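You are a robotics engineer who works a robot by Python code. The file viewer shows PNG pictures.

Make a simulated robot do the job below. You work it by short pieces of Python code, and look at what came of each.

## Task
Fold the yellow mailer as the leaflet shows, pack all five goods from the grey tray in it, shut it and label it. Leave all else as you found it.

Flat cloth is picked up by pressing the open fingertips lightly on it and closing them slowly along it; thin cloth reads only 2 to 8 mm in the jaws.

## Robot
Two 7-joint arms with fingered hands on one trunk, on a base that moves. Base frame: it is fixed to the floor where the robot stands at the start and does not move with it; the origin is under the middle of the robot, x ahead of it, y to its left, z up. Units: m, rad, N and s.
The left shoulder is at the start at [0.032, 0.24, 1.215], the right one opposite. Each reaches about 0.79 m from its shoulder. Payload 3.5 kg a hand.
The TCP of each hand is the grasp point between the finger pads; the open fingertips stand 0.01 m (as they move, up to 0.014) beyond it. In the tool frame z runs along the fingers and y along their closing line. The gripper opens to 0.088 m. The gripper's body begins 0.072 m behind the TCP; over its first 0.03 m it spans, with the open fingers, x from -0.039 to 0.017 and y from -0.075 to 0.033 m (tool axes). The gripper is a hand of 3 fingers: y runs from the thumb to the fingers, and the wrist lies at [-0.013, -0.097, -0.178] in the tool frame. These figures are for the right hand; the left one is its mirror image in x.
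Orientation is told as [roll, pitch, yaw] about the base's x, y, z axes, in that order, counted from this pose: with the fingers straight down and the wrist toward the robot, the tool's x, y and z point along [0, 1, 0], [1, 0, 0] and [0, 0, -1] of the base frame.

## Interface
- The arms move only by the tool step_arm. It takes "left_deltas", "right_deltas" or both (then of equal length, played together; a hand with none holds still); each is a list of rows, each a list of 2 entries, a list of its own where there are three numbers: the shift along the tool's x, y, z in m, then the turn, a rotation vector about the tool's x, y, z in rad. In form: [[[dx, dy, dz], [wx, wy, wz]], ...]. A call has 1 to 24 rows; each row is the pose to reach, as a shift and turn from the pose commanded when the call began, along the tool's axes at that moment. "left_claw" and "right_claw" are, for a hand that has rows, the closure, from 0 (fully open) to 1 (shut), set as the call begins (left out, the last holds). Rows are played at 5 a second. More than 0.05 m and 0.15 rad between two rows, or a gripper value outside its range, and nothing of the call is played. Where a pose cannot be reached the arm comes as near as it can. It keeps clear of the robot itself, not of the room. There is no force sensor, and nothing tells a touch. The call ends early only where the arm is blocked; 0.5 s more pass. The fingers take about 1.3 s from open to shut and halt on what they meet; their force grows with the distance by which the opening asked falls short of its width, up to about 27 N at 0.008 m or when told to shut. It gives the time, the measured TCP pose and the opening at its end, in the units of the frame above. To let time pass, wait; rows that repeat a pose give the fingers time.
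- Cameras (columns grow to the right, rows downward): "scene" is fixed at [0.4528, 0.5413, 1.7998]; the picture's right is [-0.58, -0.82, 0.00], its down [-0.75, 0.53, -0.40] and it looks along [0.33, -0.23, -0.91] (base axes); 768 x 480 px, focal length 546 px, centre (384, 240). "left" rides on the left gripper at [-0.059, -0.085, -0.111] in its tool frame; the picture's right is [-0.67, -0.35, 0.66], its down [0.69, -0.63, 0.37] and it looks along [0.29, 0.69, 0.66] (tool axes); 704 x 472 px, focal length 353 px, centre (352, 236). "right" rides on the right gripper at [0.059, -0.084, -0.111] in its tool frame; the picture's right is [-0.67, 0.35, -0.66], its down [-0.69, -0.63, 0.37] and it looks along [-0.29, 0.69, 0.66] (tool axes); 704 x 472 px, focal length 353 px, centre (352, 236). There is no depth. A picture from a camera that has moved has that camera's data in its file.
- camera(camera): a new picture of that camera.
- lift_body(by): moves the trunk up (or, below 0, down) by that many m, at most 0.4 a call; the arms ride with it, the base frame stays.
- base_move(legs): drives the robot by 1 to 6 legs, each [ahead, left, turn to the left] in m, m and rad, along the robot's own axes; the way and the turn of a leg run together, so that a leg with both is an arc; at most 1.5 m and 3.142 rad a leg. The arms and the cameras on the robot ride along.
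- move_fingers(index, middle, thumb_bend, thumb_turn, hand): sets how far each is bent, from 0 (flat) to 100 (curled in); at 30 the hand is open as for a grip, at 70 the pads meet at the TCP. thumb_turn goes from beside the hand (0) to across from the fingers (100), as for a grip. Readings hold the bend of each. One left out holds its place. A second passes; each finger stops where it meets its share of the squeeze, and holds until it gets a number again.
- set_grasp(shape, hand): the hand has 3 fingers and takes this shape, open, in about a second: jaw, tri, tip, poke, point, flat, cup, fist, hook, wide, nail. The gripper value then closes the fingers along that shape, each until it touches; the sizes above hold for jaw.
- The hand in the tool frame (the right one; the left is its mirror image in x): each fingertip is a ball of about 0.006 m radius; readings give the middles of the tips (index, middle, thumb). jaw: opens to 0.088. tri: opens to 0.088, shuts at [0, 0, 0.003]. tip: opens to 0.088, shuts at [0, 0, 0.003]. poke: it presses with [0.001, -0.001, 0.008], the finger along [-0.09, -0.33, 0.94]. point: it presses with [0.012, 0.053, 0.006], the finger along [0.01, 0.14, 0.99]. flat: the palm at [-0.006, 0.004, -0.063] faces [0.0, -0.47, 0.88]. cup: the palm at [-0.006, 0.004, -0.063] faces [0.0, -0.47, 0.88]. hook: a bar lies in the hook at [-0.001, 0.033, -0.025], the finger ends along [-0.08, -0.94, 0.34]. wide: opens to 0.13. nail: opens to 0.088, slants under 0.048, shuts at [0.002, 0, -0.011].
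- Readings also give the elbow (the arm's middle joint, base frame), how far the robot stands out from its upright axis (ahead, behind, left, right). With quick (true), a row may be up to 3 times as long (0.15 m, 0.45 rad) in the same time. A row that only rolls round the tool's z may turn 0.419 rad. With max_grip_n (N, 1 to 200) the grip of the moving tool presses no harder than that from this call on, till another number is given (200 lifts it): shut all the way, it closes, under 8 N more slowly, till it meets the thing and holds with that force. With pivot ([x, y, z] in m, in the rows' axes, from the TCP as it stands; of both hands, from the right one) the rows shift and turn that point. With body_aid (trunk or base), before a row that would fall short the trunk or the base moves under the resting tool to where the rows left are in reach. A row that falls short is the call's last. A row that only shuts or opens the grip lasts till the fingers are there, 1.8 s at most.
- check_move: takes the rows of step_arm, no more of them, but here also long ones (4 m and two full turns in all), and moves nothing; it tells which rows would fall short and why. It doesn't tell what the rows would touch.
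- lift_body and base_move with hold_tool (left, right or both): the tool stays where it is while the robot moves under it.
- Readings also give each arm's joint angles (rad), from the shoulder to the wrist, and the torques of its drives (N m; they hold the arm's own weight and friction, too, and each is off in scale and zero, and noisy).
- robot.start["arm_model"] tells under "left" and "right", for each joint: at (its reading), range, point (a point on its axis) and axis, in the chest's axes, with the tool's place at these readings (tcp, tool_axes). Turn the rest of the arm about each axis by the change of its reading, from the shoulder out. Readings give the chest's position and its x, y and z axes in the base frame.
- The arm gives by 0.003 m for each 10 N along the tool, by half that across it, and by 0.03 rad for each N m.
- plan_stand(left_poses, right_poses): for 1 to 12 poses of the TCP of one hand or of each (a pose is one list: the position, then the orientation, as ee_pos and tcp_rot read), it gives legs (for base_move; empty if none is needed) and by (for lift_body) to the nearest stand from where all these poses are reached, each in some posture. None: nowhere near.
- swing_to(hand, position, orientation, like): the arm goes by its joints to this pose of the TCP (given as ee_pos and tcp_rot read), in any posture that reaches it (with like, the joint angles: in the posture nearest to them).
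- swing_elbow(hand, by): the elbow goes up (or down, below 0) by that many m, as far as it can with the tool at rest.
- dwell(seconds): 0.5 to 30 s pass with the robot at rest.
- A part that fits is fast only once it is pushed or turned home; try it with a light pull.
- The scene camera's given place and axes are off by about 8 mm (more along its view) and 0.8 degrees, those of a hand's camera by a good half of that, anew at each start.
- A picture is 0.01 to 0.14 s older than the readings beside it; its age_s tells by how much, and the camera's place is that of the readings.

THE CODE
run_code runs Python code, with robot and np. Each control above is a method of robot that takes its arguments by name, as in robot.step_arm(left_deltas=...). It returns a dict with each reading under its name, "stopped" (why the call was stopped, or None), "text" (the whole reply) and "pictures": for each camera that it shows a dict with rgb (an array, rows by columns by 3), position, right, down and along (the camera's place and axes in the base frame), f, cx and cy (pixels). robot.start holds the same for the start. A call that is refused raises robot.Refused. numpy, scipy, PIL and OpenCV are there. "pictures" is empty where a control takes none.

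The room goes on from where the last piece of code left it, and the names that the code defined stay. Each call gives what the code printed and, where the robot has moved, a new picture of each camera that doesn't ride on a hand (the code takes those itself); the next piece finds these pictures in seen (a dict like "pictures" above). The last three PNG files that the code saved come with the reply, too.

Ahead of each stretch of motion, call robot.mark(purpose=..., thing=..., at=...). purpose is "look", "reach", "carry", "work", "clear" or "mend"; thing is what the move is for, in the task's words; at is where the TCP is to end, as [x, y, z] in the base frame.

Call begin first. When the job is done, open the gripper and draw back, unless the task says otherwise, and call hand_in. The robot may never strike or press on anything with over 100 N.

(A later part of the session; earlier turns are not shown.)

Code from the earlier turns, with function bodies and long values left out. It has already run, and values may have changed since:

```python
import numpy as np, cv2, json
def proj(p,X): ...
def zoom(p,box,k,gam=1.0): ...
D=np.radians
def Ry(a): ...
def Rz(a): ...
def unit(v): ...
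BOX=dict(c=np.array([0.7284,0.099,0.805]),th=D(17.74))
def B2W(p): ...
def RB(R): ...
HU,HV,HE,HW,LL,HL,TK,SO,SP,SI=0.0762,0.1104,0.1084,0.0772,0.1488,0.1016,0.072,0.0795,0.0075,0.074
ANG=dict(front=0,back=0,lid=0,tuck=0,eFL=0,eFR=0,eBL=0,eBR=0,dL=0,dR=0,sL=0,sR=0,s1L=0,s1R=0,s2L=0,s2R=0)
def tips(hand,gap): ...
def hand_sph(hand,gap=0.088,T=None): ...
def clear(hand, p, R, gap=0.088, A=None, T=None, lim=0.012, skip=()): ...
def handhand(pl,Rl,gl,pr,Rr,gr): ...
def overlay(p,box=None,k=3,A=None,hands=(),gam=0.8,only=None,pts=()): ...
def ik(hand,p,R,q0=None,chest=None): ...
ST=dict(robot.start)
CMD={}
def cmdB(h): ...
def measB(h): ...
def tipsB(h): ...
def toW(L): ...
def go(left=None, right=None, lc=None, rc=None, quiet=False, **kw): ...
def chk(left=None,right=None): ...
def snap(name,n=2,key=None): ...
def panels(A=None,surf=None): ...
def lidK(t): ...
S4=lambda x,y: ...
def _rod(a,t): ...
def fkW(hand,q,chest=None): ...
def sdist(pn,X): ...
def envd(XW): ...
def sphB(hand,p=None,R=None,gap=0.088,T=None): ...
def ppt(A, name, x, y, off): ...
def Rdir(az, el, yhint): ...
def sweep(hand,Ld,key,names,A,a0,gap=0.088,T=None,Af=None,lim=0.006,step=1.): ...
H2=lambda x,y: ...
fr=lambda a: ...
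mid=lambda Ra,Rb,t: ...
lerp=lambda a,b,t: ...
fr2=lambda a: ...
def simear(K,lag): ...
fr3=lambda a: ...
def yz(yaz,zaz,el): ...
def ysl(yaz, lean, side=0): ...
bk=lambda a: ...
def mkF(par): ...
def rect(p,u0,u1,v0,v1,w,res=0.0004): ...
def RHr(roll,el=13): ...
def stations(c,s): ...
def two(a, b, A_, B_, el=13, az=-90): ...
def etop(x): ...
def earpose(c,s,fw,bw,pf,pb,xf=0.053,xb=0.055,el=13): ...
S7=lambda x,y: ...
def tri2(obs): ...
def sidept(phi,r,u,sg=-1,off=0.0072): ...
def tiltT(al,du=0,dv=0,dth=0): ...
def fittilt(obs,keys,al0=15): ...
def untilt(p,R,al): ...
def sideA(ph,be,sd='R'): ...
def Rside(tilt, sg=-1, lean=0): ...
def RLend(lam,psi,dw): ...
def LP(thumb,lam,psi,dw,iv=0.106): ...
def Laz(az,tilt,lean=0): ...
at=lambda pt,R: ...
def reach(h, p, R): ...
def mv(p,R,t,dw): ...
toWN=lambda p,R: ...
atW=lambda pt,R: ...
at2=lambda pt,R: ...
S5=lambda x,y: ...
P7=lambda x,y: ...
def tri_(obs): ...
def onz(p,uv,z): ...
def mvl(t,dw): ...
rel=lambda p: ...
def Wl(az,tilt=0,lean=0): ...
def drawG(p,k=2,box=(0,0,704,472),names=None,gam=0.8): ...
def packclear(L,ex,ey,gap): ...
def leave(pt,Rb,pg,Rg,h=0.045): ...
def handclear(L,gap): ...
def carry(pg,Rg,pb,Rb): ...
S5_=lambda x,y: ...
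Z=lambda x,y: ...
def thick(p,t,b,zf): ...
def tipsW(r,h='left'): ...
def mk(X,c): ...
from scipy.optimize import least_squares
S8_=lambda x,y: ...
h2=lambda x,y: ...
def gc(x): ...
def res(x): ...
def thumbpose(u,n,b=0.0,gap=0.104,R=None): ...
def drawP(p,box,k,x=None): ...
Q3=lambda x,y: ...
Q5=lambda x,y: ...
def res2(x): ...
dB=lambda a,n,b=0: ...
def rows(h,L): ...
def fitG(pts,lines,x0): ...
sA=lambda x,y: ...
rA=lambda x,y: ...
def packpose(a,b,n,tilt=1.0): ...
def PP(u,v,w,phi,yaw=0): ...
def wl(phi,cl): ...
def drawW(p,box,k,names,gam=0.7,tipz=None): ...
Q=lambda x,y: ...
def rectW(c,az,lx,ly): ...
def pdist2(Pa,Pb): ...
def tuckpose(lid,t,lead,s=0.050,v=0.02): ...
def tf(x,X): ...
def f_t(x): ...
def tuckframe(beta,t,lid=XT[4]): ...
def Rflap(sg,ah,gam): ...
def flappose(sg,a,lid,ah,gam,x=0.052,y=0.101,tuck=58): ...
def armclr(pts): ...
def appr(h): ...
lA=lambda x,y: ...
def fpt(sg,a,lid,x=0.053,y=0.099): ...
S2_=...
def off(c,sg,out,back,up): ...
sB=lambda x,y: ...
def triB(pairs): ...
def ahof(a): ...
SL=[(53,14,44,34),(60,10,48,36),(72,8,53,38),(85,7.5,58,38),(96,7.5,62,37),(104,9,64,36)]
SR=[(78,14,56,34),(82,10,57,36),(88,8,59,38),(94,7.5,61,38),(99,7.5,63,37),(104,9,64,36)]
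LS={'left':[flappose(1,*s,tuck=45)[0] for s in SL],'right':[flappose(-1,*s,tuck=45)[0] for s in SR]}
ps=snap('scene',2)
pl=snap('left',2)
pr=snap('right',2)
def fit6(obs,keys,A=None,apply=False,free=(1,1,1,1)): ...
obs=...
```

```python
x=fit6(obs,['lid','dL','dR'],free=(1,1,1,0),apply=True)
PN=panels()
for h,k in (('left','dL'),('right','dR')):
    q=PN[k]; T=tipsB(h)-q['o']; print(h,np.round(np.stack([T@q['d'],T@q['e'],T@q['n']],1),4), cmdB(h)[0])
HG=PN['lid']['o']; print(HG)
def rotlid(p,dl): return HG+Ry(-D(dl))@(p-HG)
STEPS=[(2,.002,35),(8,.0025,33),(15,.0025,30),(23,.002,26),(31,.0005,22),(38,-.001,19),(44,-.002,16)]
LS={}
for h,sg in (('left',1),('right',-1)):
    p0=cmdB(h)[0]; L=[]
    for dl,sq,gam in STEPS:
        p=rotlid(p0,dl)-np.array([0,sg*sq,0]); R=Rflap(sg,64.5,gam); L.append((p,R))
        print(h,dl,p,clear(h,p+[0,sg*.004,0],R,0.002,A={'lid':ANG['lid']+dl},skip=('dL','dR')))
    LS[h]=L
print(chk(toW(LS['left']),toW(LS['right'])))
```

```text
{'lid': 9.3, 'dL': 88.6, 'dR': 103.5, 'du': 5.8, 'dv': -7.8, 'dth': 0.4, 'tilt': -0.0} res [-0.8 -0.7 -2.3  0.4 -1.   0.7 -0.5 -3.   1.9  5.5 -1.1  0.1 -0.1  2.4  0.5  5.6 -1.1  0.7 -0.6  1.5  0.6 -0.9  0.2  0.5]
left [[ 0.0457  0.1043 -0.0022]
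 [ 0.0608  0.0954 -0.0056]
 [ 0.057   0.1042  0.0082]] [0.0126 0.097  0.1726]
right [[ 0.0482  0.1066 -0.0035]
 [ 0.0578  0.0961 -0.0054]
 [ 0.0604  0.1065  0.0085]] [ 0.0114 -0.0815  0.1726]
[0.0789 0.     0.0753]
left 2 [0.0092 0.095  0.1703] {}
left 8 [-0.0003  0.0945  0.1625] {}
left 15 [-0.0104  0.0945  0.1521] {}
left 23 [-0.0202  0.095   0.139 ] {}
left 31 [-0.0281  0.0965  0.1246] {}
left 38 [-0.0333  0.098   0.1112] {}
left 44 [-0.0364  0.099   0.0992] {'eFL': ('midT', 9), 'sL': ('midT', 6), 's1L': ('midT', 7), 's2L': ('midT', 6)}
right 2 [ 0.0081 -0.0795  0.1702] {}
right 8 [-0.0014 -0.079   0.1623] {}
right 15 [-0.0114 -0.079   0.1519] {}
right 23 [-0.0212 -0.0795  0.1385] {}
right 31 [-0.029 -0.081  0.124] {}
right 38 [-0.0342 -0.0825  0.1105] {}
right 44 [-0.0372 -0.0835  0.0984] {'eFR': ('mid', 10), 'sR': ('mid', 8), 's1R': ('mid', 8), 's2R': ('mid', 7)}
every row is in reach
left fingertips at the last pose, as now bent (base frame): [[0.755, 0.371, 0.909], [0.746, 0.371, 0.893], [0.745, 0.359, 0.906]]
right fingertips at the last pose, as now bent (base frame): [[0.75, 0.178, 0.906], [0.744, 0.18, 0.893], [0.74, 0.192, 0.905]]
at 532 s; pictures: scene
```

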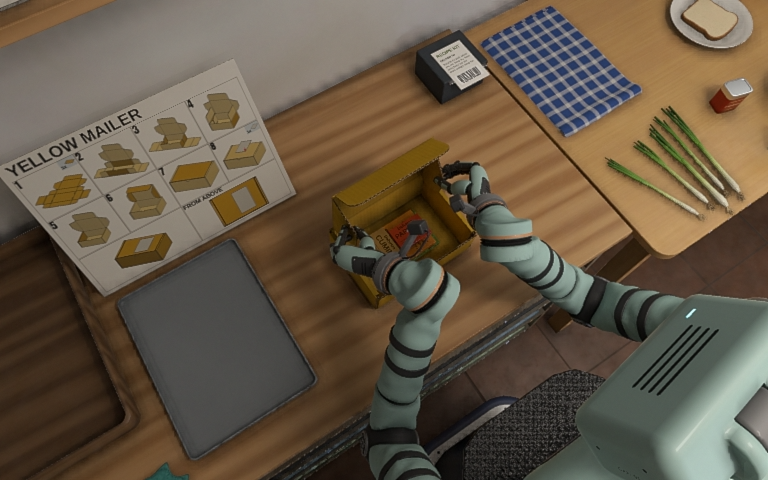

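```python
P0={h:cmdB(h)[0].copy() for h in ('left','right')}
LS={'left':[(rotlid(P0['left'],dl)-[0,sq,0],Rflap(1,ah,g)) for dl,sq,ah,g in [(1,.004,67,35),(6,.0055,68,33),(13,.0055,68,30),(21,.005,67,27)]],
    'right':[(rotlid(P0['right'],dl)+[0,sq,0],Rflap(-1,ah,g)) for dl,sq,ah,g in [(1,.003,64,35),(6,.003,64,33),(13,.003,64,30),(21,.0025,64,27)]]}
robot.mark(purpose='work',thing='lid of the yellow mailer',at=B2W(rotlid(P0['left'],42)).tolist())
go(toW(LS['left']),toW(LS['right']))
print(ST['left_fingertips'],ST['right_fingertips'])
ANG.update(lid=30,dL=94,dR=106)
ps=snap('scene',2); pl=snap('left',2); pr=snap('right',2)
overlay(ps,(260,90,520,340),4,only=['dL','dR','lid','front']).save('a.png'); overlay(pl,None,2,only=['dL','lid']).save('b.png'); overlay(pr,None,2,only=['dR','lid']).save('c.png')
```

```text
t 533.5 ["left joints allow a turn about the tool's z of: [5.76, -0.349]", "right joints allow a turn about the tool's z of: [0.524, -4.189]"]
left B [-0.0174  0.0961  0.1438] err mm [0.6 4.1 1.4] deg [0.2 0.3 1.2] gap 0.0 bend [63.0, 71.0, 67.0, 100.0] q [ 0.61  0.13 -0.59  2.11  0.01 -2.08  2.79]
right B [-0.0206 -0.0831  0.1432] err mm [-1.8 -4.   1.2] deg [-0.1 -0.3 -1.2] gap 0.0033 bend [63.0, 69.0, 67.0, 100.0] q [ 0.59  0.2  -0.57  2.16  0.06 -1.97  2.7 ]
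[[-0.0091, 0.0071, 0.0053], [0.0087, 0.0039, 0.0004], [-0.0011, -0.0095, 0.0019]] [[0.0059, 0.0121, 0.0039], [-0.0085, 0.006, 0.0041], [0.0028, -0.008, 0.0018]]
at 533 s; pictures: scene, a.png, b.png, c.png
```

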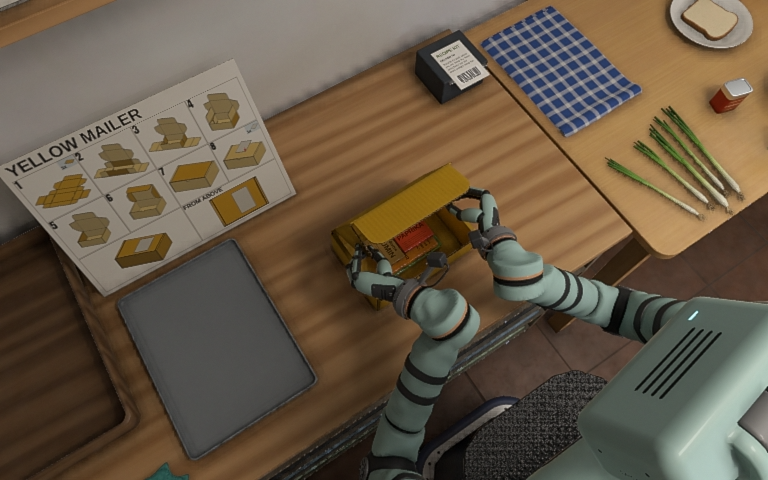

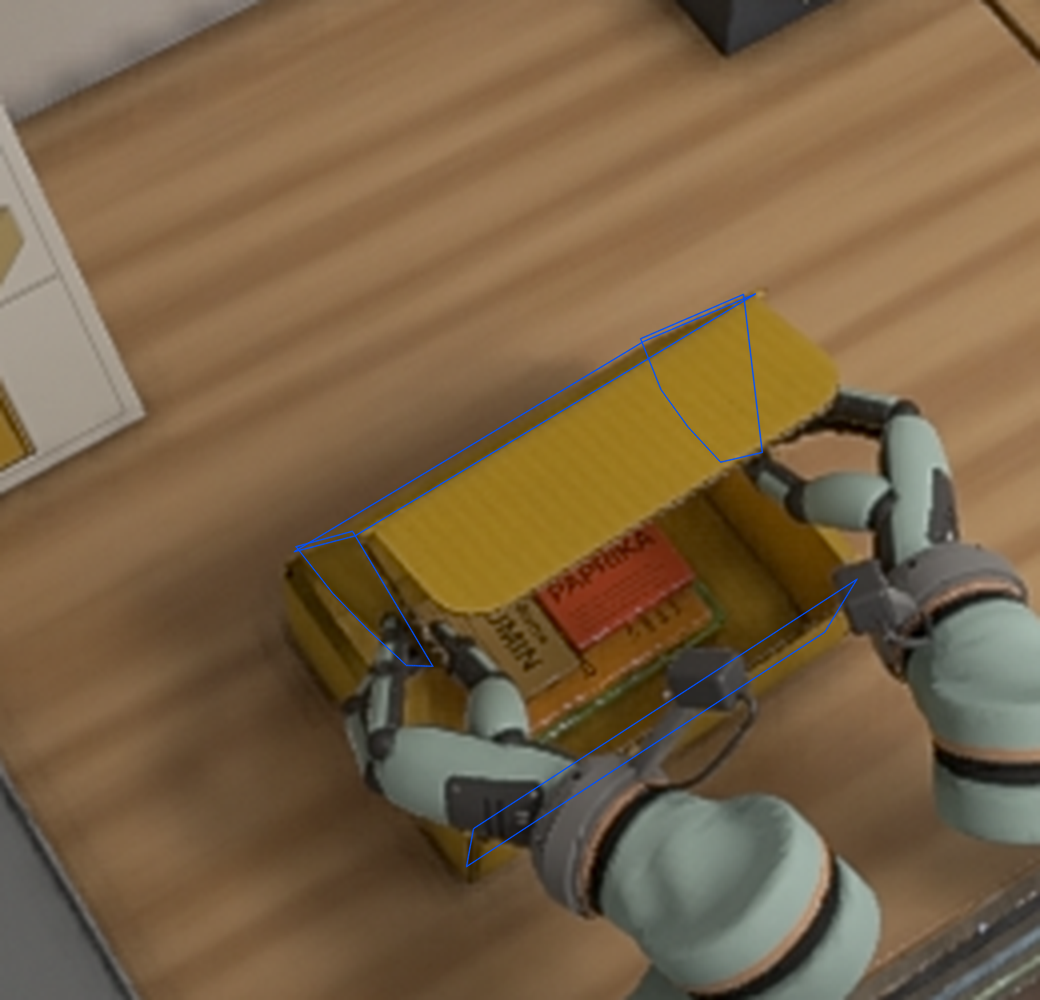

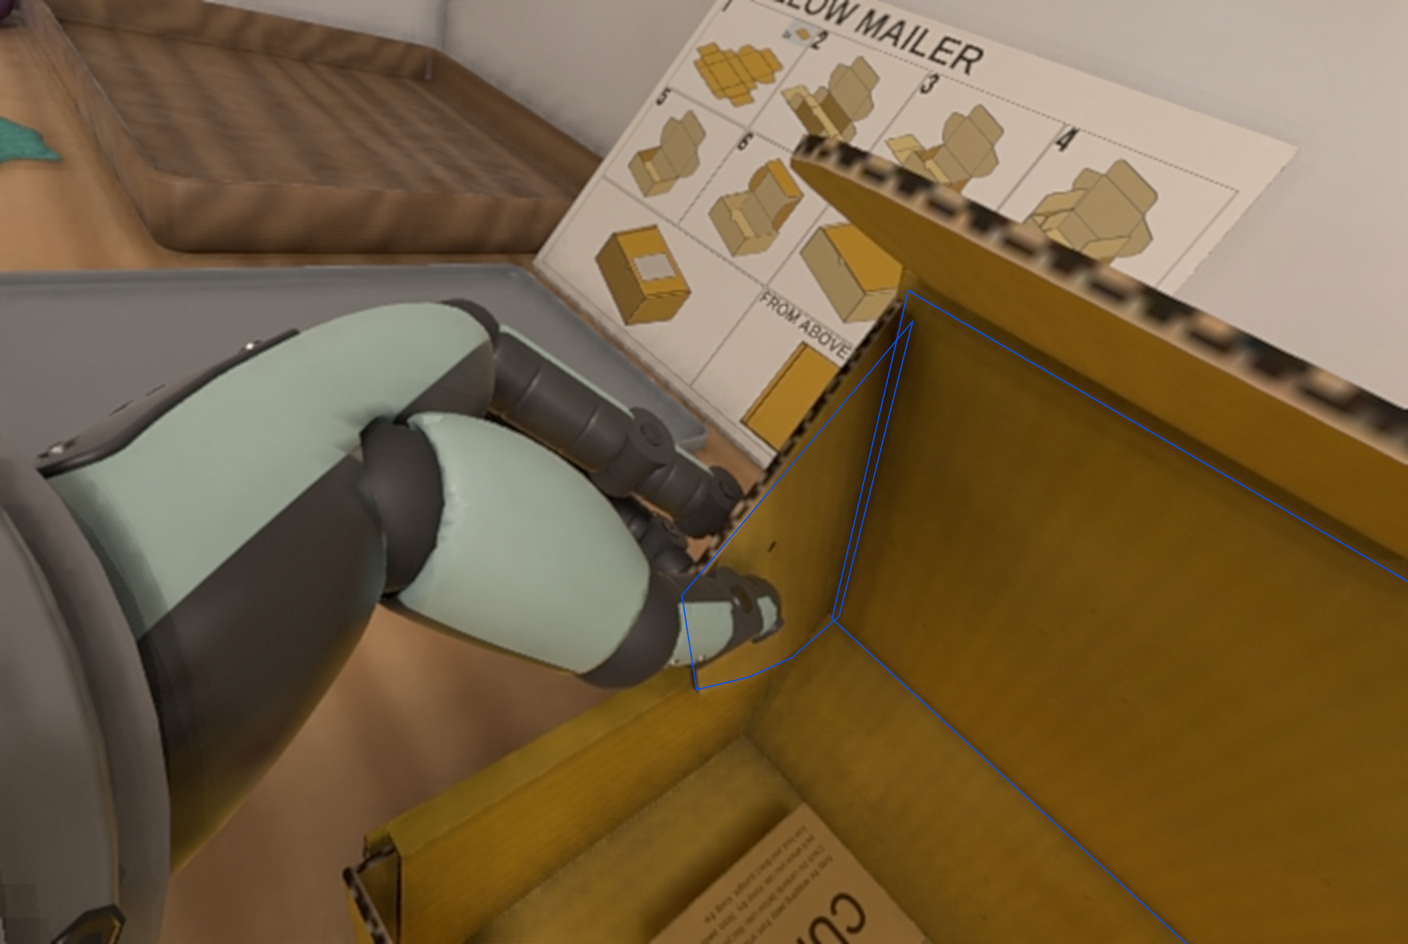

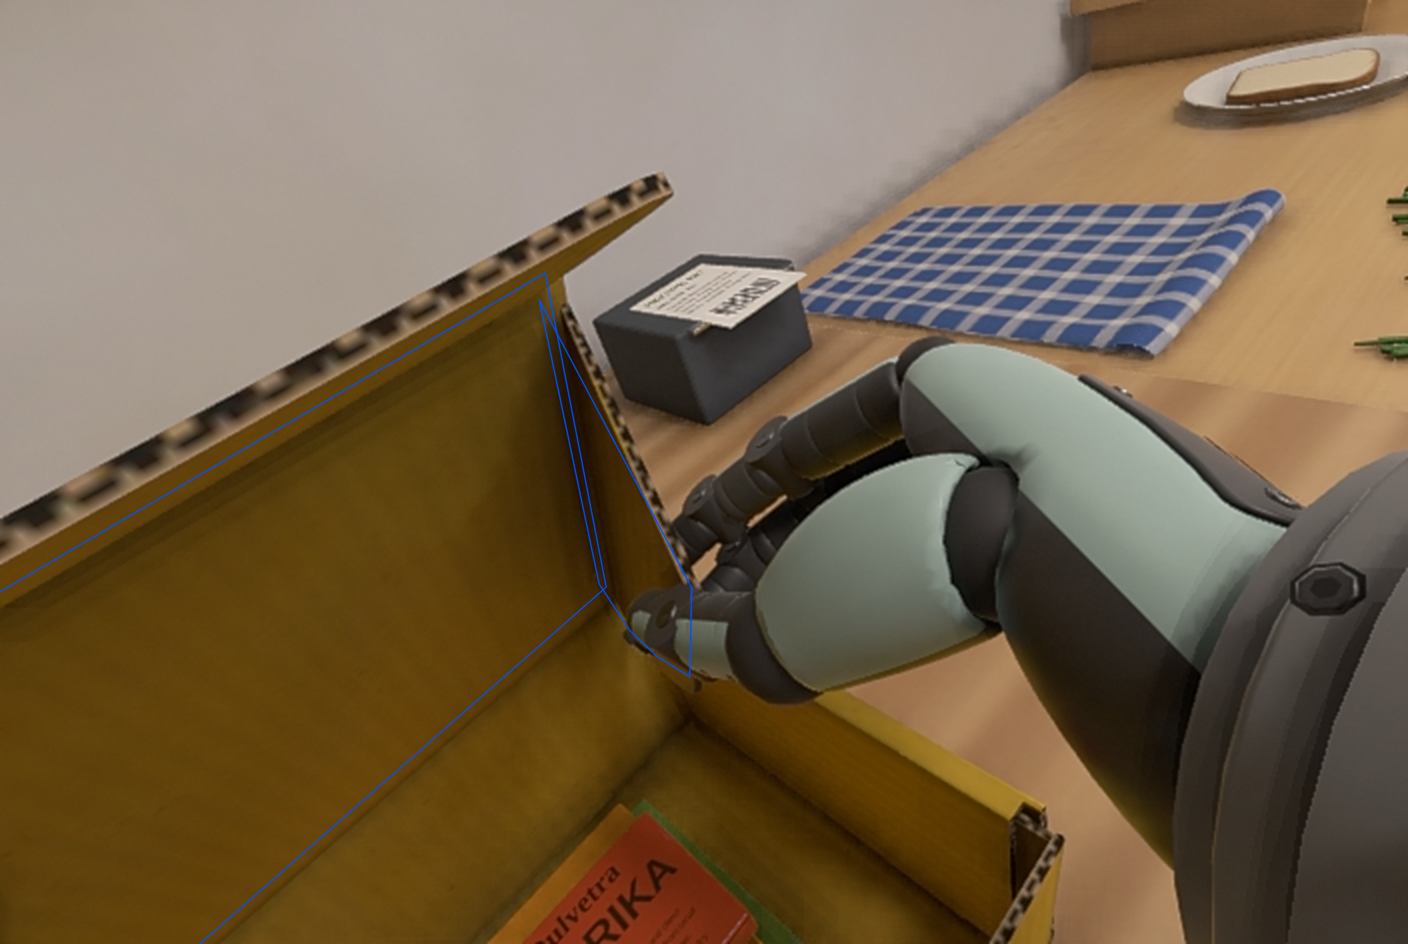

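```python
obs=[(ps,'lid',(LL,-HL),sB(763,294)),(ps,'lid',(LL,HL),sB(366,536)),(ps,'front',(0,.1084),sB(470,882)),(ps,'base',(.0762,.1104),sB(287,628)),
(pl,'lid',(LL,HL),h2(903,272)),(pl,'dL',(.068,.065),h2(697,688)),(pl,'dL',(.068,.117),h2(686,578)),(pl,'base',(.0762,.1035),h2(745,735)),(pl,'front',(.0772,.1084),h2(352,870)),
(pr,'dR',(.068,.117),h2(692,586)),(pr,'dR',(.068,.065),h2(695,688)),(pr,'base',(.0762,-.1035),h2(688,722)),(pr,'front',(.0772,-.1084),h2(1056,838))]
x=fit6(obs,['lid','dL','dR']); x=fit6(obs,['lid','dL','dR'],free=(1,1,1,0))
zoom(ps,(310,190,400,320),8,0.7).save('a.png')
```

```text
{'lid': 27.7, 'dL': 96.8, 'dR': 105.6, 'du': -5.6, 'dv': 2.5, 'dth': -0.8, 'tilt': -0.2} res [-2.2  0.9 -4.4 -0.2 -1.5 -1.4  3.3  2.6  0.9 -0.1 -0.6  0.1 -0.1  0.9  0.8  1.6 -0.6  0.7 -0.2  0.7  0.2 -0.6 -0.7 -4.  -0.8  3.9]
{'lid': 27.7, 'dL': 96.7, 'dR': 105.5, 'du': -5.8, 'dv': 2.6, 'dth': -0.8, 'tilt': -0.0} res [-2.5  0.7 -4.7 -0.4 -1.5 -1.3  3.3  2.9  1.   0.3 -0.6  0.1 -0.1  0.9  0.3  2.  -0.5  0.5 -0.2  0.6  0.2 -0.5 -0.5 -3.5 -1.1  3.9]
at 533 s; pictures: a.png
```

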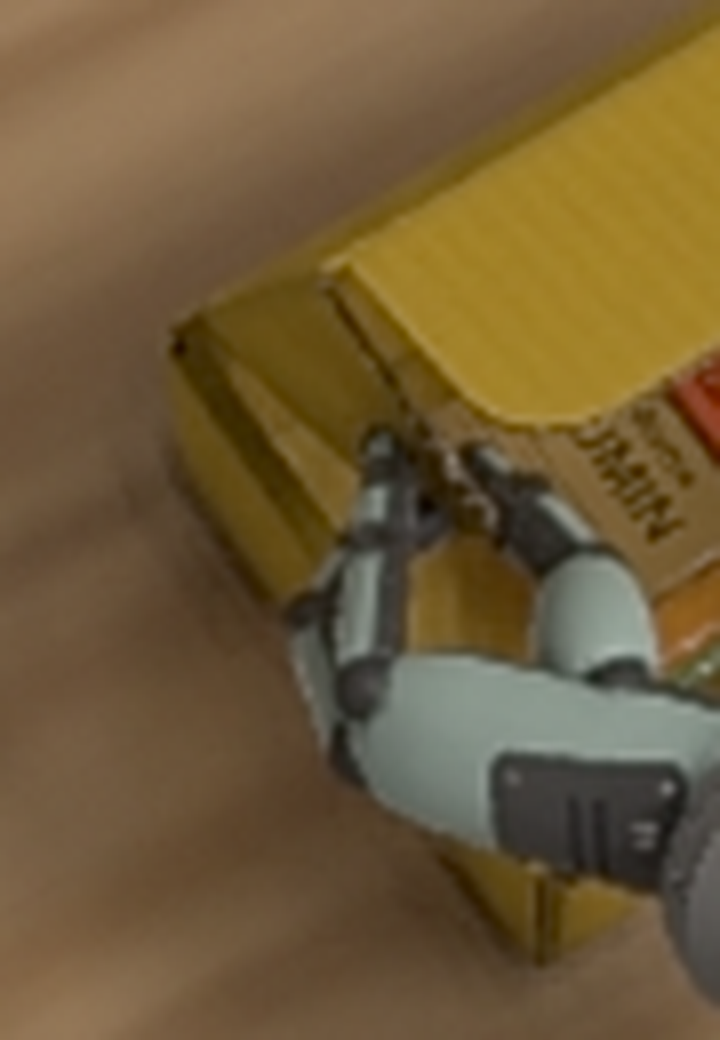

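```python
x=fit6(obs,['lid','dL','dR'],free=(1,1,1,0),apply=True); print(BOX)
PN=panels(); XY={}
for h,k in (('left','dL'),('right','dR')):
    q=PN[k]; T=tipsB(h)-q['o']; T=np.stack([T@q['d'],T@q['e'],T@q['n']],1); p,R=measB(h); c=p+R@[0,0,.003]-q['o']; XY[h]=(c@q['d'],c@q['e'])
    print(h,np.round(T,4),XY[h],c@q['n'],cmdB(h)[0],flappose(1 if h=='left' else -1,ANG[k],ANG['lid'],66,27,*XY[h])[0][0])
for lid in (46,48,50):
  for h,sg in (('left',1),('right',-1)):
    (p,R),A=flappose(sg,91,lid,64,17,*XY[h],tuck=45); print(lid,h,p,clear(h,p,R,0.002,A=A,skip=('dL','dR')),clear(h,p,R,0.025,A=A,skip=('dL','dR')),np.round(ik(h,B2W(p),RB(R))[0],2))
def wedge(lid,t,s=0.046,dist=0.068,v=-0.02,az=0,hov=0.0,push=0.0):
    A={'lid':lid,'tuck':t,'dL':89,'dR':89}; P=panels(A); q=P['tuck']; l=P['lid']
    Th=q['o']+q['d']*s-q['n']*(0.0084-push); o=l['o']-l['n']*(0.0084+hov); b=(Th-o)@l['d']; hh=np.linalg.norm(Th-o-b*l['d'])
    y=b-np.sqrt(dist**2-hh**2); F=o+l['d']*y; yv=unit(F-Th); tilt=np.degrees(np.arctan2(yv[2],yv[0]))
    R=Laz(0,tilt); p=Th+[0,v,0]-R@np.array([0,-dist/2,0.0025]); return (p,R),A,LL-y,tilt
for lid,t in [(48,45),(49,55),(50,70),(52,85),(55,98),(58,105),(64,105),(71,104)]:
    (p,R),A,a,tilt=wedge(lid,t); q,e,pts=ik('left',B2W(p),RB(R),q0=[0.9,0.2,-0.3,2.0,0.3,-2.0,0.9])
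    n,P,r=hand_sph('left',0.056); X=p+P@R.T; m=np.array([not k.endswith('T') for k in n]); PN=panels(A)
    out={}
    for k in ('lid','tuck','front'):
        d=sdist(PN[k],X[m])-r[m]; out[k]=(np.array(n)[m][d.argmin()],round(d.min()*1000,1))
    print(lid,t,p,round(a,3),round(tilt,1),out,np.round(q,2),round(e,4))
```

```text
{'lid': 27.7, 'dL': 96.7, 'dR': 105.5, 'du': -5.8, 'dv': 2.6, 'dth': -0.8, 'tilt': -0.0} res [-2.5  0.7 -4.7 -0.4 -1.5 -1.3  3.3  2.9  1.   0.3 -0.6  0.1 -0.1  0.9  0.3  2.  -0.5  0.5 -0.2  0.6  0.2 -0.5 -0.5 -3.5 -1.1  3.9]
{'c': array([0.7743, 0.2698, 0.8034]), 'th': np.float64(-0.03667240926625217)}
left [[ 0.0447  0.1015 -0.0019]
 [ 0.0617  0.0945 -0.0054]
 [ 0.0595  0.1015  0.0095]] (np.float64(0.055620545557982605), np.float64(0.09859205197086762)) 0.0012225359613668757 [-0.0133  0.0892  0.1424] [-0.0132  0.0953  0.1437]
right [[ 0.0467  0.0995 -0.0068]
 [ 0.0599  0.0911 -0.0076]
 [ 0.0621  0.1025  0.0063]] (np.float64(0.05844263007792979), np.float64(0.09844237770946801)) -0.00030791530555386804 [-0.012  -0.0818  0.142 ] [-0.0141 -0.0862  0.1431]
46 left [-0.0301  0.101   0.1109] {} {} [ 0.5   0.35 -0.74  2.15 -0.16 -1.79  2.97]
46 right [-0.032  -0.101   0.1089] {} {} [ 0.46  0.37 -0.7   2.17 -0.17 -1.71  2.92]
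48 left [-0.0312  0.101   0.1071] {} {} [ 0.49  0.35 -0.75  2.15 -0.17 -1.78  2.98]
48 right [-0.0331 -0.101   0.105 ] {'sR': ('midT', 12), 's2R': ('midT', 11)} {} [ 0.45  0.38 -0.71  2.17 -0.18 -1.71  2.93]
50 left [-0.0322  0.101   0.1033] {'sL': ('midT', 10), 's1L': ('midT', 11), 's2L': ('midT', 9)} {'sL': ('midT', 11), 's1L': ('midT', 12)} [ 0.48  0.35 -0.75  2.14 -0.19 -1.77  2.98]
50 right [-0.034  -0.101   0.1012] {'eFR': ('midT', 11), 'sR': ('midT', 8), 's1R': ('midT', 9), 's2R': ('midT', 7)} {'sR': ('midT', 9), 's1R': ('midT', 10), 's2R': ('midT', 11)} [ 0.45  0.38 -0.71  2.16 -0.19 -1.7   2.94]
48 45 [-0.0368 -0.02    0.1818] 0.021 -14.7 {'lid': (np.str_('idx'), np.float64(5.8)), 'tuck': (np.str_('thu'), np.float64(5.4)), 'front': (np.str_('thu'), np.float64(111.6))} [ 1.53  0.41 -0.85  1.58  1.87 -2.37  2.15] 0.0
49 55 [-0.0386 -0.02    0.1753] 0.023 -7.6 {'lid': (np.str_('idx'), np.float64(5.5)), 'tuck': (np.str_('thu'), np.float64(5.4)), 'front': (np.str_('thu'), np.float64(100.6))} [ 1.1  -0.38 -0.07  1.67  0.84 -2.84  1.59] 0.0032
50 70 [-0.0382 -0.02    0.166 ] 0.026 1.3 {'lid': (np.str_('idx'), np.float64(5.1)), 'tuck': (np.str_('thu'), np.float64(5.2)), 'front': (np.str_('thu'), np.float64(85.8))} [ 0.98 -0.38 -0.18  1.78  0.52 -2.54  1.33] 0.0
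52 85 [-0.0361 -0.02    0.1542] 0.033 8.7 {'lid': (np.str_('idx'), np.float64(4.7)), 'tuck': (np.str_('thu'), np.float64(4.9)), 'front': (np.str_('thu'), np.float64(69.8))} [ 0.86 -0.38 -0.27  1.85  0.27 -2.27  1.15] 0.0
55 98 [-0.0329 -0.02    0.1415] 0.042 13.4 {'lid': (np.str_('idx'), np.float64(4.5)), 'tuck': (np.str_('thu'), np.float64(4.3)), 'front': (np.str_('thu'), np.float64(55.1))} [ 0.8  -0.29 -0.38  1.88  0.24 -2.17  1.18] 0.0
58 105 [-0.0314 -0.02    0.1322] 0.048 16.0 {'lid': (np.str_('idx'), np.float64(4.6)), 'tuck': (np.str_('thu'), np.float64(3.9)), 'front': (np.str_('thu'), np.float64(45.1))} [ 0.77 -0.24 -0.44  1.89  0.21 -2.1   1.2 ] 0.0
64 105 [-0.0367 -0.02    0.1202] 0.048 22.0 {'lid': (np.str_('idx'), np.float64(4.6)), 'tuck': (np.str_('thu'), np.float64(3.9)), 'front': (np.str_('thu'), np.float64(28.8))} [ 0.71 -0.14 -0.56  1.94  0.13 -1.99  1.25] 0.0
71 104 [-0.0421 -0.02    0.1059] 0.047 29.1 {'lid': (np.str_('idx'), np.float64(4.5)), 'tuck': (np.str_('thu'), np.float64(3.9)), 'front': (np.str_('thu'), np.float64(10.2))} [ 0.66 -0.04 -0.69  1.97  0.   -1.86  1.33] 0.0
at 533 s; pictures: none, as the robot has not moved
```

```python
from scipy.optimize import brentq
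def wedge(lid,t,s=0.046,gap=0.056,v=-0.04,az=-10,lean=-25,hov=0.0,push=0.0):
    A={'lid':lid,'tuck':t,'dL':89,'dR':89}; P=panels(A); q=P['tuck']; l=P['lid']; T=tips('left',gap)
    Th=q['o']+q['d']*s-q['n']*(0.0084-push)+[0,v,0]
    def f(ti):
        R=Laz(az,ti,lean); X=Th+(T[:2]-T[2])@R.T; return (-(X-l['o'])@l['n']).min()-0.0084-hov
    ti=brentq(f,-40,60); R=Laz(az,ti,lean); p=Th-R@T[2]; a=LL-((p+R@T[1]-l['o'])@l['d'])
    return (p,R),A,a,ti
def bodyclr(h,p,R,gap,A,keys,T=None):
    n,P,r=hand_sph(h,gap,T); X=p+P@R.T; m=np.array([not k.endswith('T') for k in n]); PN=panels(A); out={}
    for k in keys:
        d=sdist(PN[k],X[m])-r[m]; out[k]=(str(np.array(n)[m][d.argmin()]),round(float(d.min())*1000,1))
    return out
pR=flappose(-1,91,48,63,17,*XY['right'])[0]
for az,lean in ((0,-25),(-15,-25),(-15,-35),(-25,-20)):
  print(az,lean); q=[0.9,0.2,-0.3,2.0,0.3,-2.0,1.5]
  for lid,t in [(48,47),(50,70),(55,98),(58,105),(71,104)]:
    (p,R),A,a,tilt=wedge(lid,t,az=az,lean=lean); q,e,pts=ik('left',B2W(p),RB(R),q0=q)
    print(' ',lid,t,p,round(a,3),round(tilt,1),bodyclr('left',p,R,0.056,A,('lid','tuck','front')),np.round(q,2),round(e,4),handhand(p,R,0.056,*pR,0.002) if lid==48 else '')
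```

```text
0 -25
  48 47 [-0.0367 -0.0392  0.1827] 0.022 -9.4 {'lid': ('mid', 5.5), 'tuck': ('thu', 4.5), 'front': ('thu', 109.0)} [ 1.03 -0.38  0.04  1.8   0.93 -2.6   1.62] 0.0 ('thu', 'cam', 62)
  50 70 [-0.0384 -0.0392  0.1676] 0.027 5.3 {'lid': ('mid', 4.8), 'tuck': ('thu', 4.5), 'front': ('thu', 84.7)} [ 0.86 -0.18 -0.26  1.96  0.74 -2.19  1.48] 0.0 
  55 98 [-0.0335 -0.0392  0.143 ] 0.042 17.4 {'lid': ('mid', 4.3), 'tuck': ('thu', 3.9), 'front': ('thu', 54.0)} [ 0.75  0.01 -0.47  2.03  0.51 -1.81  1.41] 0.0 
  58 105 [-0.032  -0.0392  0.1337] 0.048 20.0 {'lid': ('mid', 4.3), 'tuck': ('thu', 3.5), 'front': ('thu', 44.0)} [ 0.72  0.05 -0.51  2.03  0.45 -1.71  1.4 ] 0.0 
  71 104 [-0.043  -0.0392  0.1072] 0.047 33.1 {'lid': ('mid', 4.3), 'tuck': ('thu', 3.6), 'front': ('thu', 9.3)} [ 0.62  0.2  -0.71  2.06  0.08 -1.38  1.45] 0.0 
-15 -25
  48 47 [-0.0376 -0.0479  0.1827] 0.022 -9.3 {'lid': ('mid', 6.1), 'tuck': ('thu', 4.5), 'front': ('thu', 109.0)} [ 1.1   0.02 -0.23  1.72  1.41 -2.39  1.68] 0.0 ('thu', 'cam', 64)
  50 70 [-0.0393 -0.0479  0.1677] 0.026 5.5 {'lid': ('mid', 5.4), 'tuck': ('thu', 4.2), 'front': ('thu', 84.8)} [ 0.94  0.08 -0.34  1.91  1.08 -2.02  1.42] 0.0 
  55 98 [-0.0344 -0.0474  0.1431] 0.042 17.5 {'lid': ('mid', 4.8), 'tuck': ('thu', 3.3), 'front': ('thu', 54.1)} [ 0.8   0.15 -0.45  1.99  0.79 -1.64  1.23] 0.0 
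  58 105 [-0.0329 -0.0473  0.1338] 0.048 20.0 {'lid': ('mid', 4.8), 'tuck': ('thu', 2.9), 'front': ('thu', 44.2)} [ 0.77  0.17 -0.48  1.99  0.72 -1.54  1.19] 0.0 
  71 104 [-0.0438 -0.0463  0.1072] 0.047 33.0 {'lid': ('mid', 4.7), 'tuck': ('thu', 2.9), 'front': ('thu', 9.7)} [ 0.6   0.24 -0.6   2.04  0.37 -1.13  1.08] 0.0 
-15 -35
  48 47 [-0.0375 -0.0477  0.1833] 0.021 -8.0 {'lid': ('mid', 5.7), 'tuck': ('thu', 4.0), 'front': ('thu', 108.6)} [ 1.02  0.02 -0.18  1.77  1.37 -2.21  1.6 ] 0.0 ('thu', 'cam', 64)
  50 70 [-0.0394 -0.0476  0.1683] 0.026 6.7 {'lid': ('mid', 5.0), 'tuck': ('thu', 3.7), 'front': ('thu', 84.3)} [ 0.85  0.04 -0.26  1.93  1.07 -1.87  1.31] 0.0 
  55 98 [-0.0345 -0.0471  0.1436] 0.042 18.7 {'lid': ('mid', 4.5), 'tuck': ('thu', 2.8), 'front': ('thu', 53.7)} [ 0.7   0.08 -0.33  1.98  0.84 -1.49  1.05] 0.0 
  58 105 [-0.033  -0.0469  0.1343] 0.048 21.2 {'lid': ('mid', 4.5), 'tuck': ('thu', 2.5), 'front': ('thu', 43.9)} [ 0.66  0.09 -0.35  1.98  0.79 -1.39  0.98] 0.0 
  71 104 [-0.044  -0.0459  0.1076] 0.047 34.2 {'lid': ('mid', 4.3), 'tuck': ('thu', 2.4), 'front': ('thu', 9.5)} [ 0.49  0.14 -0.44  2.    0.58 -0.96  0.74] 0.0 
-25 -20
  48 47 [-0.0395 -0.0537  0.1836] 0.018 -7.9 {'lid': ('idx', 6.2), 'tuck': ('thu', 4.6), 'front': ('thu', 109.2)} [ 1.15  0.04 -0.26  1.66  1.47 -2.36  1.5 ] 0.0 ('thu', 'cam', 64)
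  50 70 [-0.0415 -0.0535  0.1693] 0.022 8.0 {'lid': ('idx', 5.3), 'tuck': ('thu', 4.2), 'front': ('thu', 84.9)} [ 0.97  0.08 -0.34  1.88  1.13 -1.99  1.23] 0.0 
  55 98 [-0.0368 -0.0526  0.1446] 0.037 20.2 {'lid': ('idx', 4.7), 'tuck': ('thu', 3.3), 'front': ('thu', 54.2)} [ 0.8   0.14 -0.42  1.97  0.86 -1.6   1.  ] 0.0 
  58 105 [-0.0351 -0.0524  0.1349] 0.044 22.1 {'lid': ('idx', 4.8), 'tuck': ('thu', 2.8), 'front': ('thu', 44.3)} [ 0.77  0.15 -0.44  1.97  0.8  -1.51  0.95] 0.0 
  71 104 [-0.0455 -0.0509  0.1075] 0.045 33.5 {'lid': ('mid', 4.9), 'tuck': ('thu', 2.6), 'front': ('thu', 9.9)} [ 0.59  0.19 -0.52  2.02  0.54 -1.12  0.79] 0.0
at 533 s; pictures: none, as the robot has not moved
```

```python
LS={}
for h,sg,aa,ah in (('left',1,[101,98,94.5,91.5],[66,64,62,61]),('right',-1,[106,101,96,91.5],[64,63,62,62])):
    LS[h]=[flappose(sg,a,lid,ah_,g,*XY[h])[0] for a,lid,ah_,g in zip(aa,[33,38.5,43.5,48],ah,[25,22.5,20,18])]
    print(h,cmdB(h)[0],[np.round(p,4) for p,R in LS[h]])
go(toW(LS['left']),toW(LS['right']),max_grip_n=11)
print(ST['left_fingertips'],ST['right_fingertips'])
ANG.update(lid=48,dL=90,dR=90)
ps=snap('scene',2); pl=snap('left',2); pr=snap('right',2)
overlay(ps,(260,90,520,340),4,only=['dL','dR','lid','front','tuck']).save('a.png'); overlay(pl,None,2,only=['dL','lid','front']).save('b.png'); overlay(pr,None,2,only=['dR','lid','front']).save('c.png')
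```

```text
left [-0.0133  0.0892  0.1424] [array([-0.0185,  0.0912,  0.1352]), array([-0.0241,  0.0942,  0.1253]), array([-0.0282,  0.0977,  0.1159]), array([-0.0311,  0.1007,  0.1072])]
right [-0.012  -0.0818  0.142 ] [array([-0.0197, -0.0858,  0.1343]), array([-0.0258, -0.0909,  0.1239]), array([-0.0302, -0.096 ,  0.114 ]), array([-0.0331, -0.1006,  0.1051])]
t 534.9 ["left joints allow a turn about the tool's z of: [5.76, -0.698]", "right joints allow a turn about the tool's z of: [0.524, -5.585]"]
left B [-0.0291  0.1021  0.1086] err mm [2.1 1.3 1.4] deg [ 0.1 -0.3  0.6] gap 0.0013 bend [67.0, 71.0, 67.0, 100.0] q [ 0.46  0.34 -0.7   2.18 -0.17 -1.72  2.88]
right B [-0.0351 -0.1005  0.1068] err mm [-2.1  0.2  1.7] deg [-0.2 -0.  -0.2] gap 0.0015 bend [68.0, 69.0, 68.0, 100.0] q [ 0.38  0.3  -0.62  2.2  -0.22 -1.6   2.74]
[[-0.003, 0.0039, 0.0034], [0.0075, 0.004, 0.0008], [-0.0007, -0.0096, 0.0029]] [[0.0049, 0.0075, 0.0028], [-0.0102, 0.0061, 0.0043], [0.0005, -0.0072, 0.0019]]
at 535 s; pictures: scene, a.png, b.png, c.png
```

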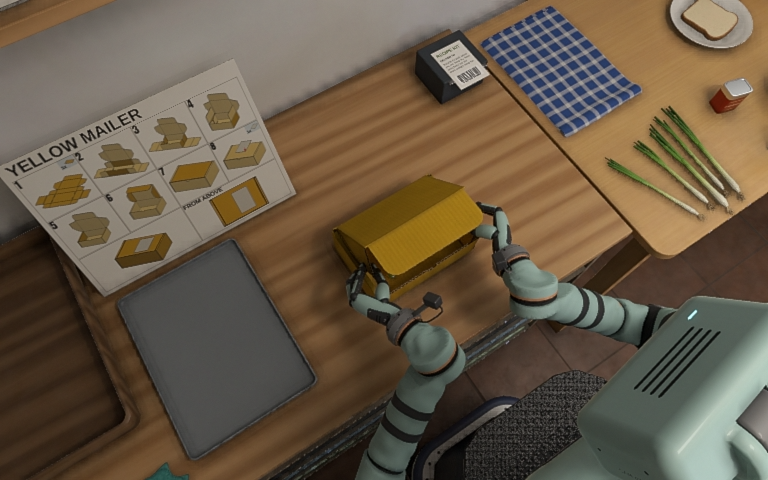

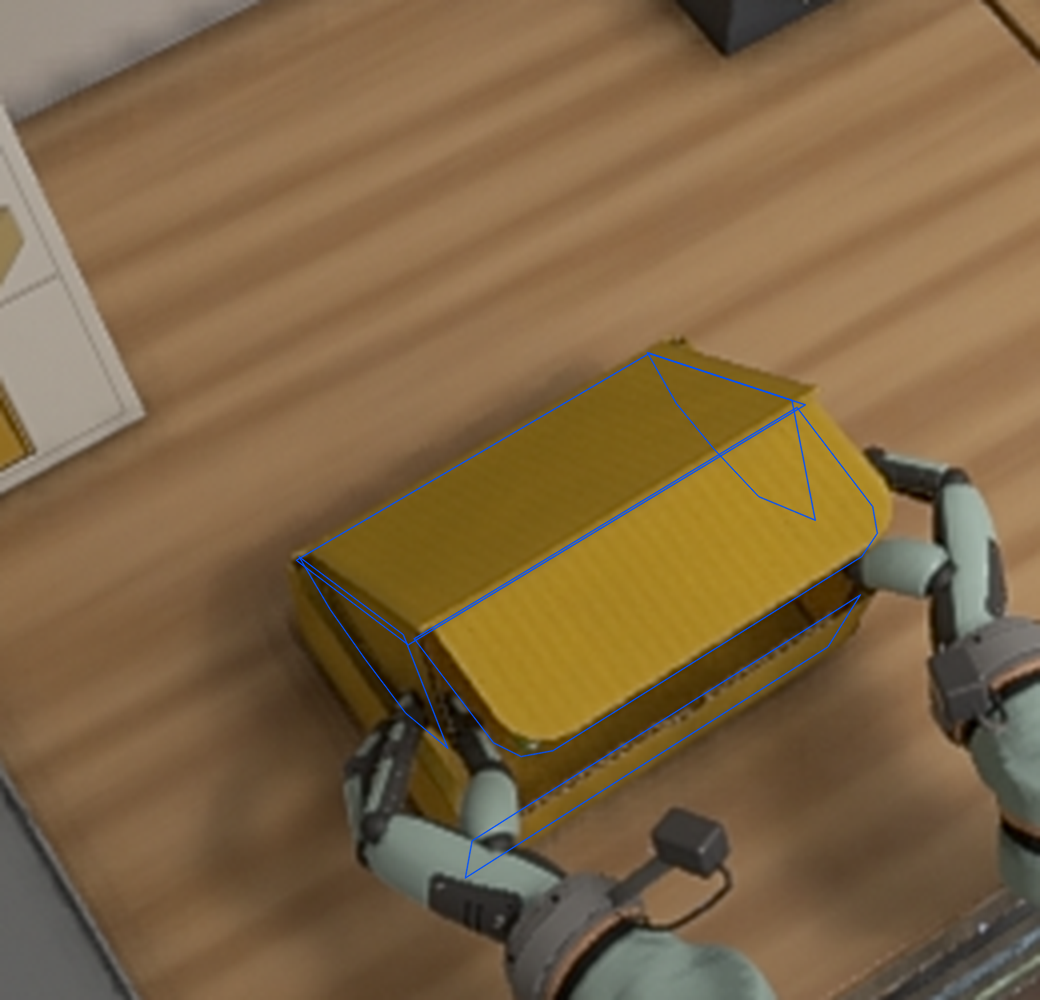

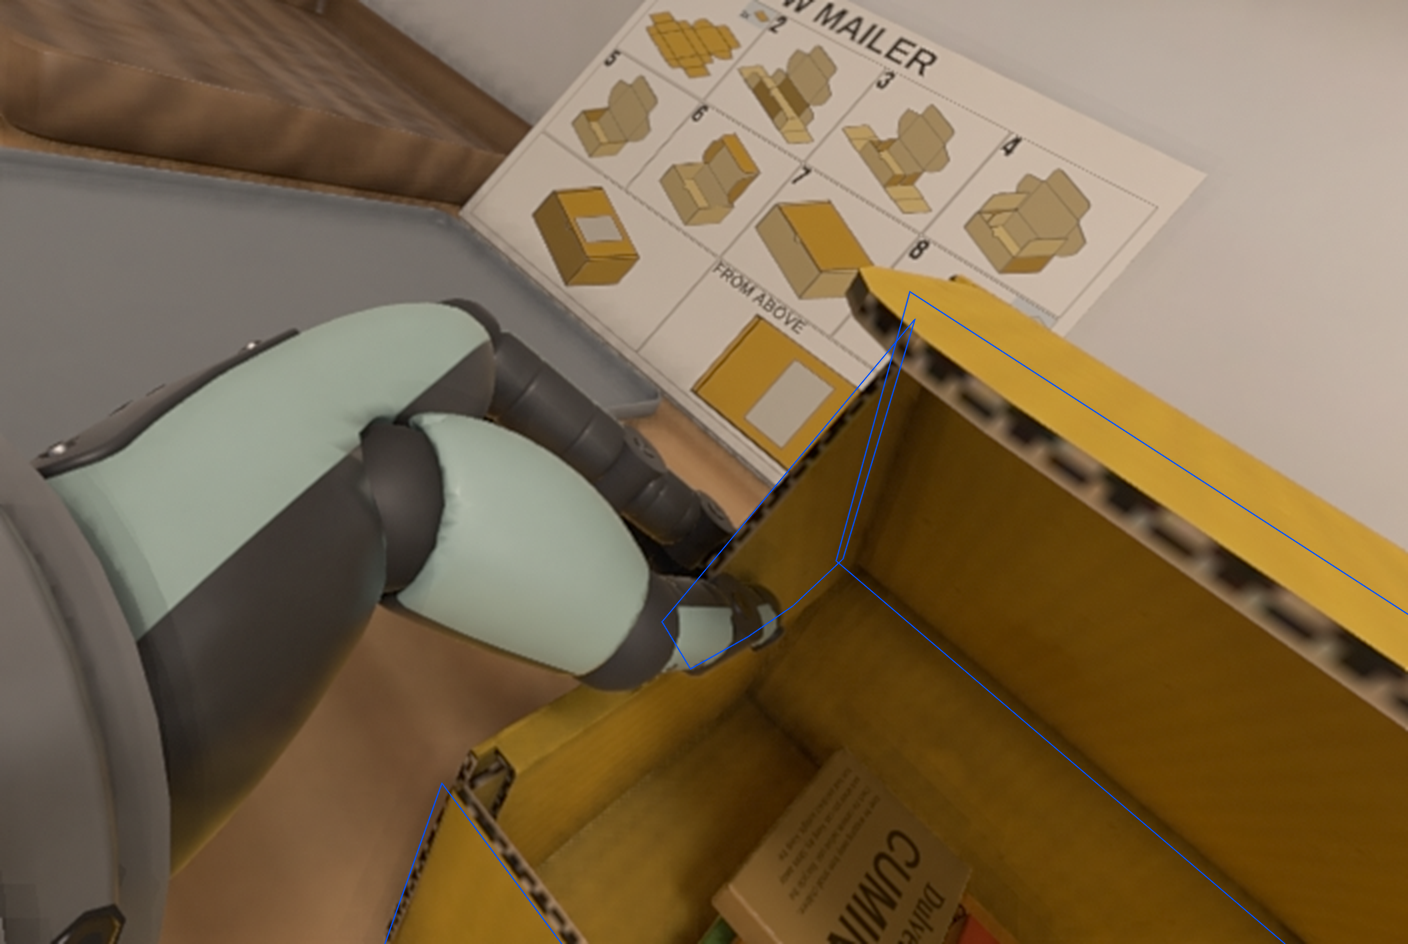

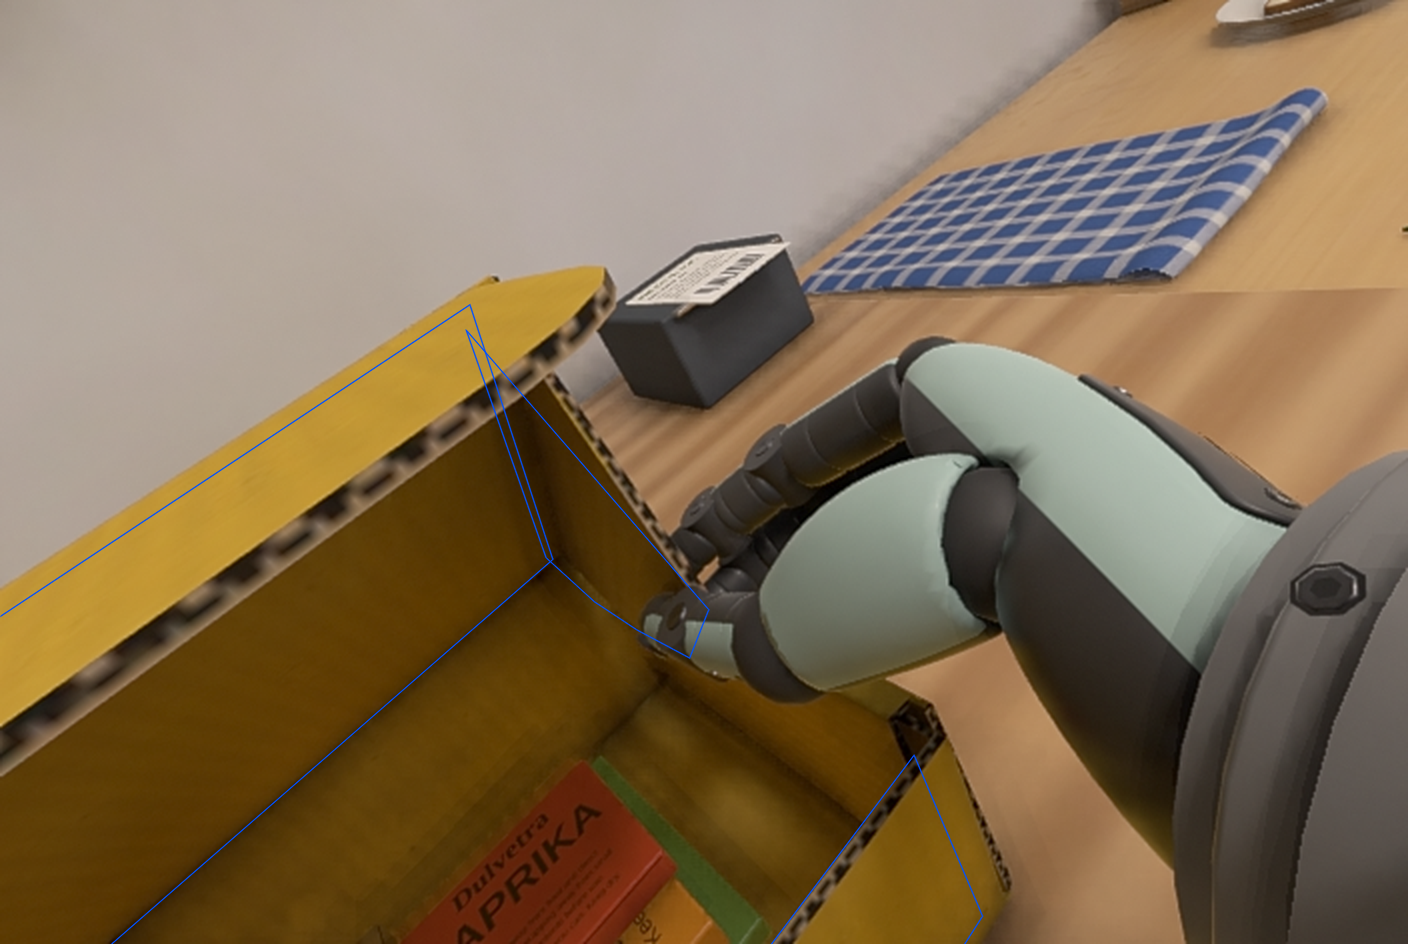

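```python
obs=[(ps,'lid',(LL,-HL),sB(815,391)),(ps,'lid',(LL,HL),sB(420,633)),(ps,'back',(.0772,.1084),sB(295,560)),(ps,'back',(.0772,-.1084),sB(680,340)),(ps,'front',(0,-.1084),sB(855,630)),
(pl,'lid',(LL,HL),h2(955,289)),(pl,'base',(.0762,.1035),h2(750,693)),(pl,'front',(.0772,.1084),h2(459,780)),
(pr,'lid',(LL,-HL),h2(492,289)),(pr,'base',(.0762,-.1035),h2(660,682)),(pr,'front',(.0772,-.1084),h2(938,725)),(pr,'front',(0,-.1084),h2(1003,888))]
print(panels()['back']['e'])
x=fit6(obs,['lid']); x=fit6(obs,['lid'],free=(1,1,1,0),apply=True); ANG['tuck']=44
overlay(ps,(260,90,520,340),4,only=['dL','dR','lid','front','tuck','back']).save('a.png'); overlay(pl,None,2,only=['dL','lid','front','tuck']).save('b.png'); overlay(pr,None,2,only=['dR','lid','front','tuck']).save('c.png')
```

```text
[0. 1. 0.]
{'lid': 46.7, 'du': 0.9, 'dv': -6.4, 'dth': 0.2, 'tilt': -0.9} res [ 0.6  0.4  0.4  0.2  0.2 -0.  -2.8 -0.8 -6.1  2.7 -0.2  1.2 -0.5  1.9  0.5  7.4 -0.9 -3.5  1.1 -5.7 -0.8  1.  -3.1  1. ]
{'lid': 47.0, 'du': 0.1, 'dv': -6.7, 'dth': 0.2, 'tilt': 0.0} res [ 0.1  0.1 -0.  -0.3  0.4  0.3 -2.8 -0.2 -5.6  3.1 -0.4  2.8 -1.7  4.   1.1  7.2 -0.3 -2.2  2.9 -4.1 -0.9  0.6 -2.   1.6]
at 535 s; pictures: a.png, b.png, c.png
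```

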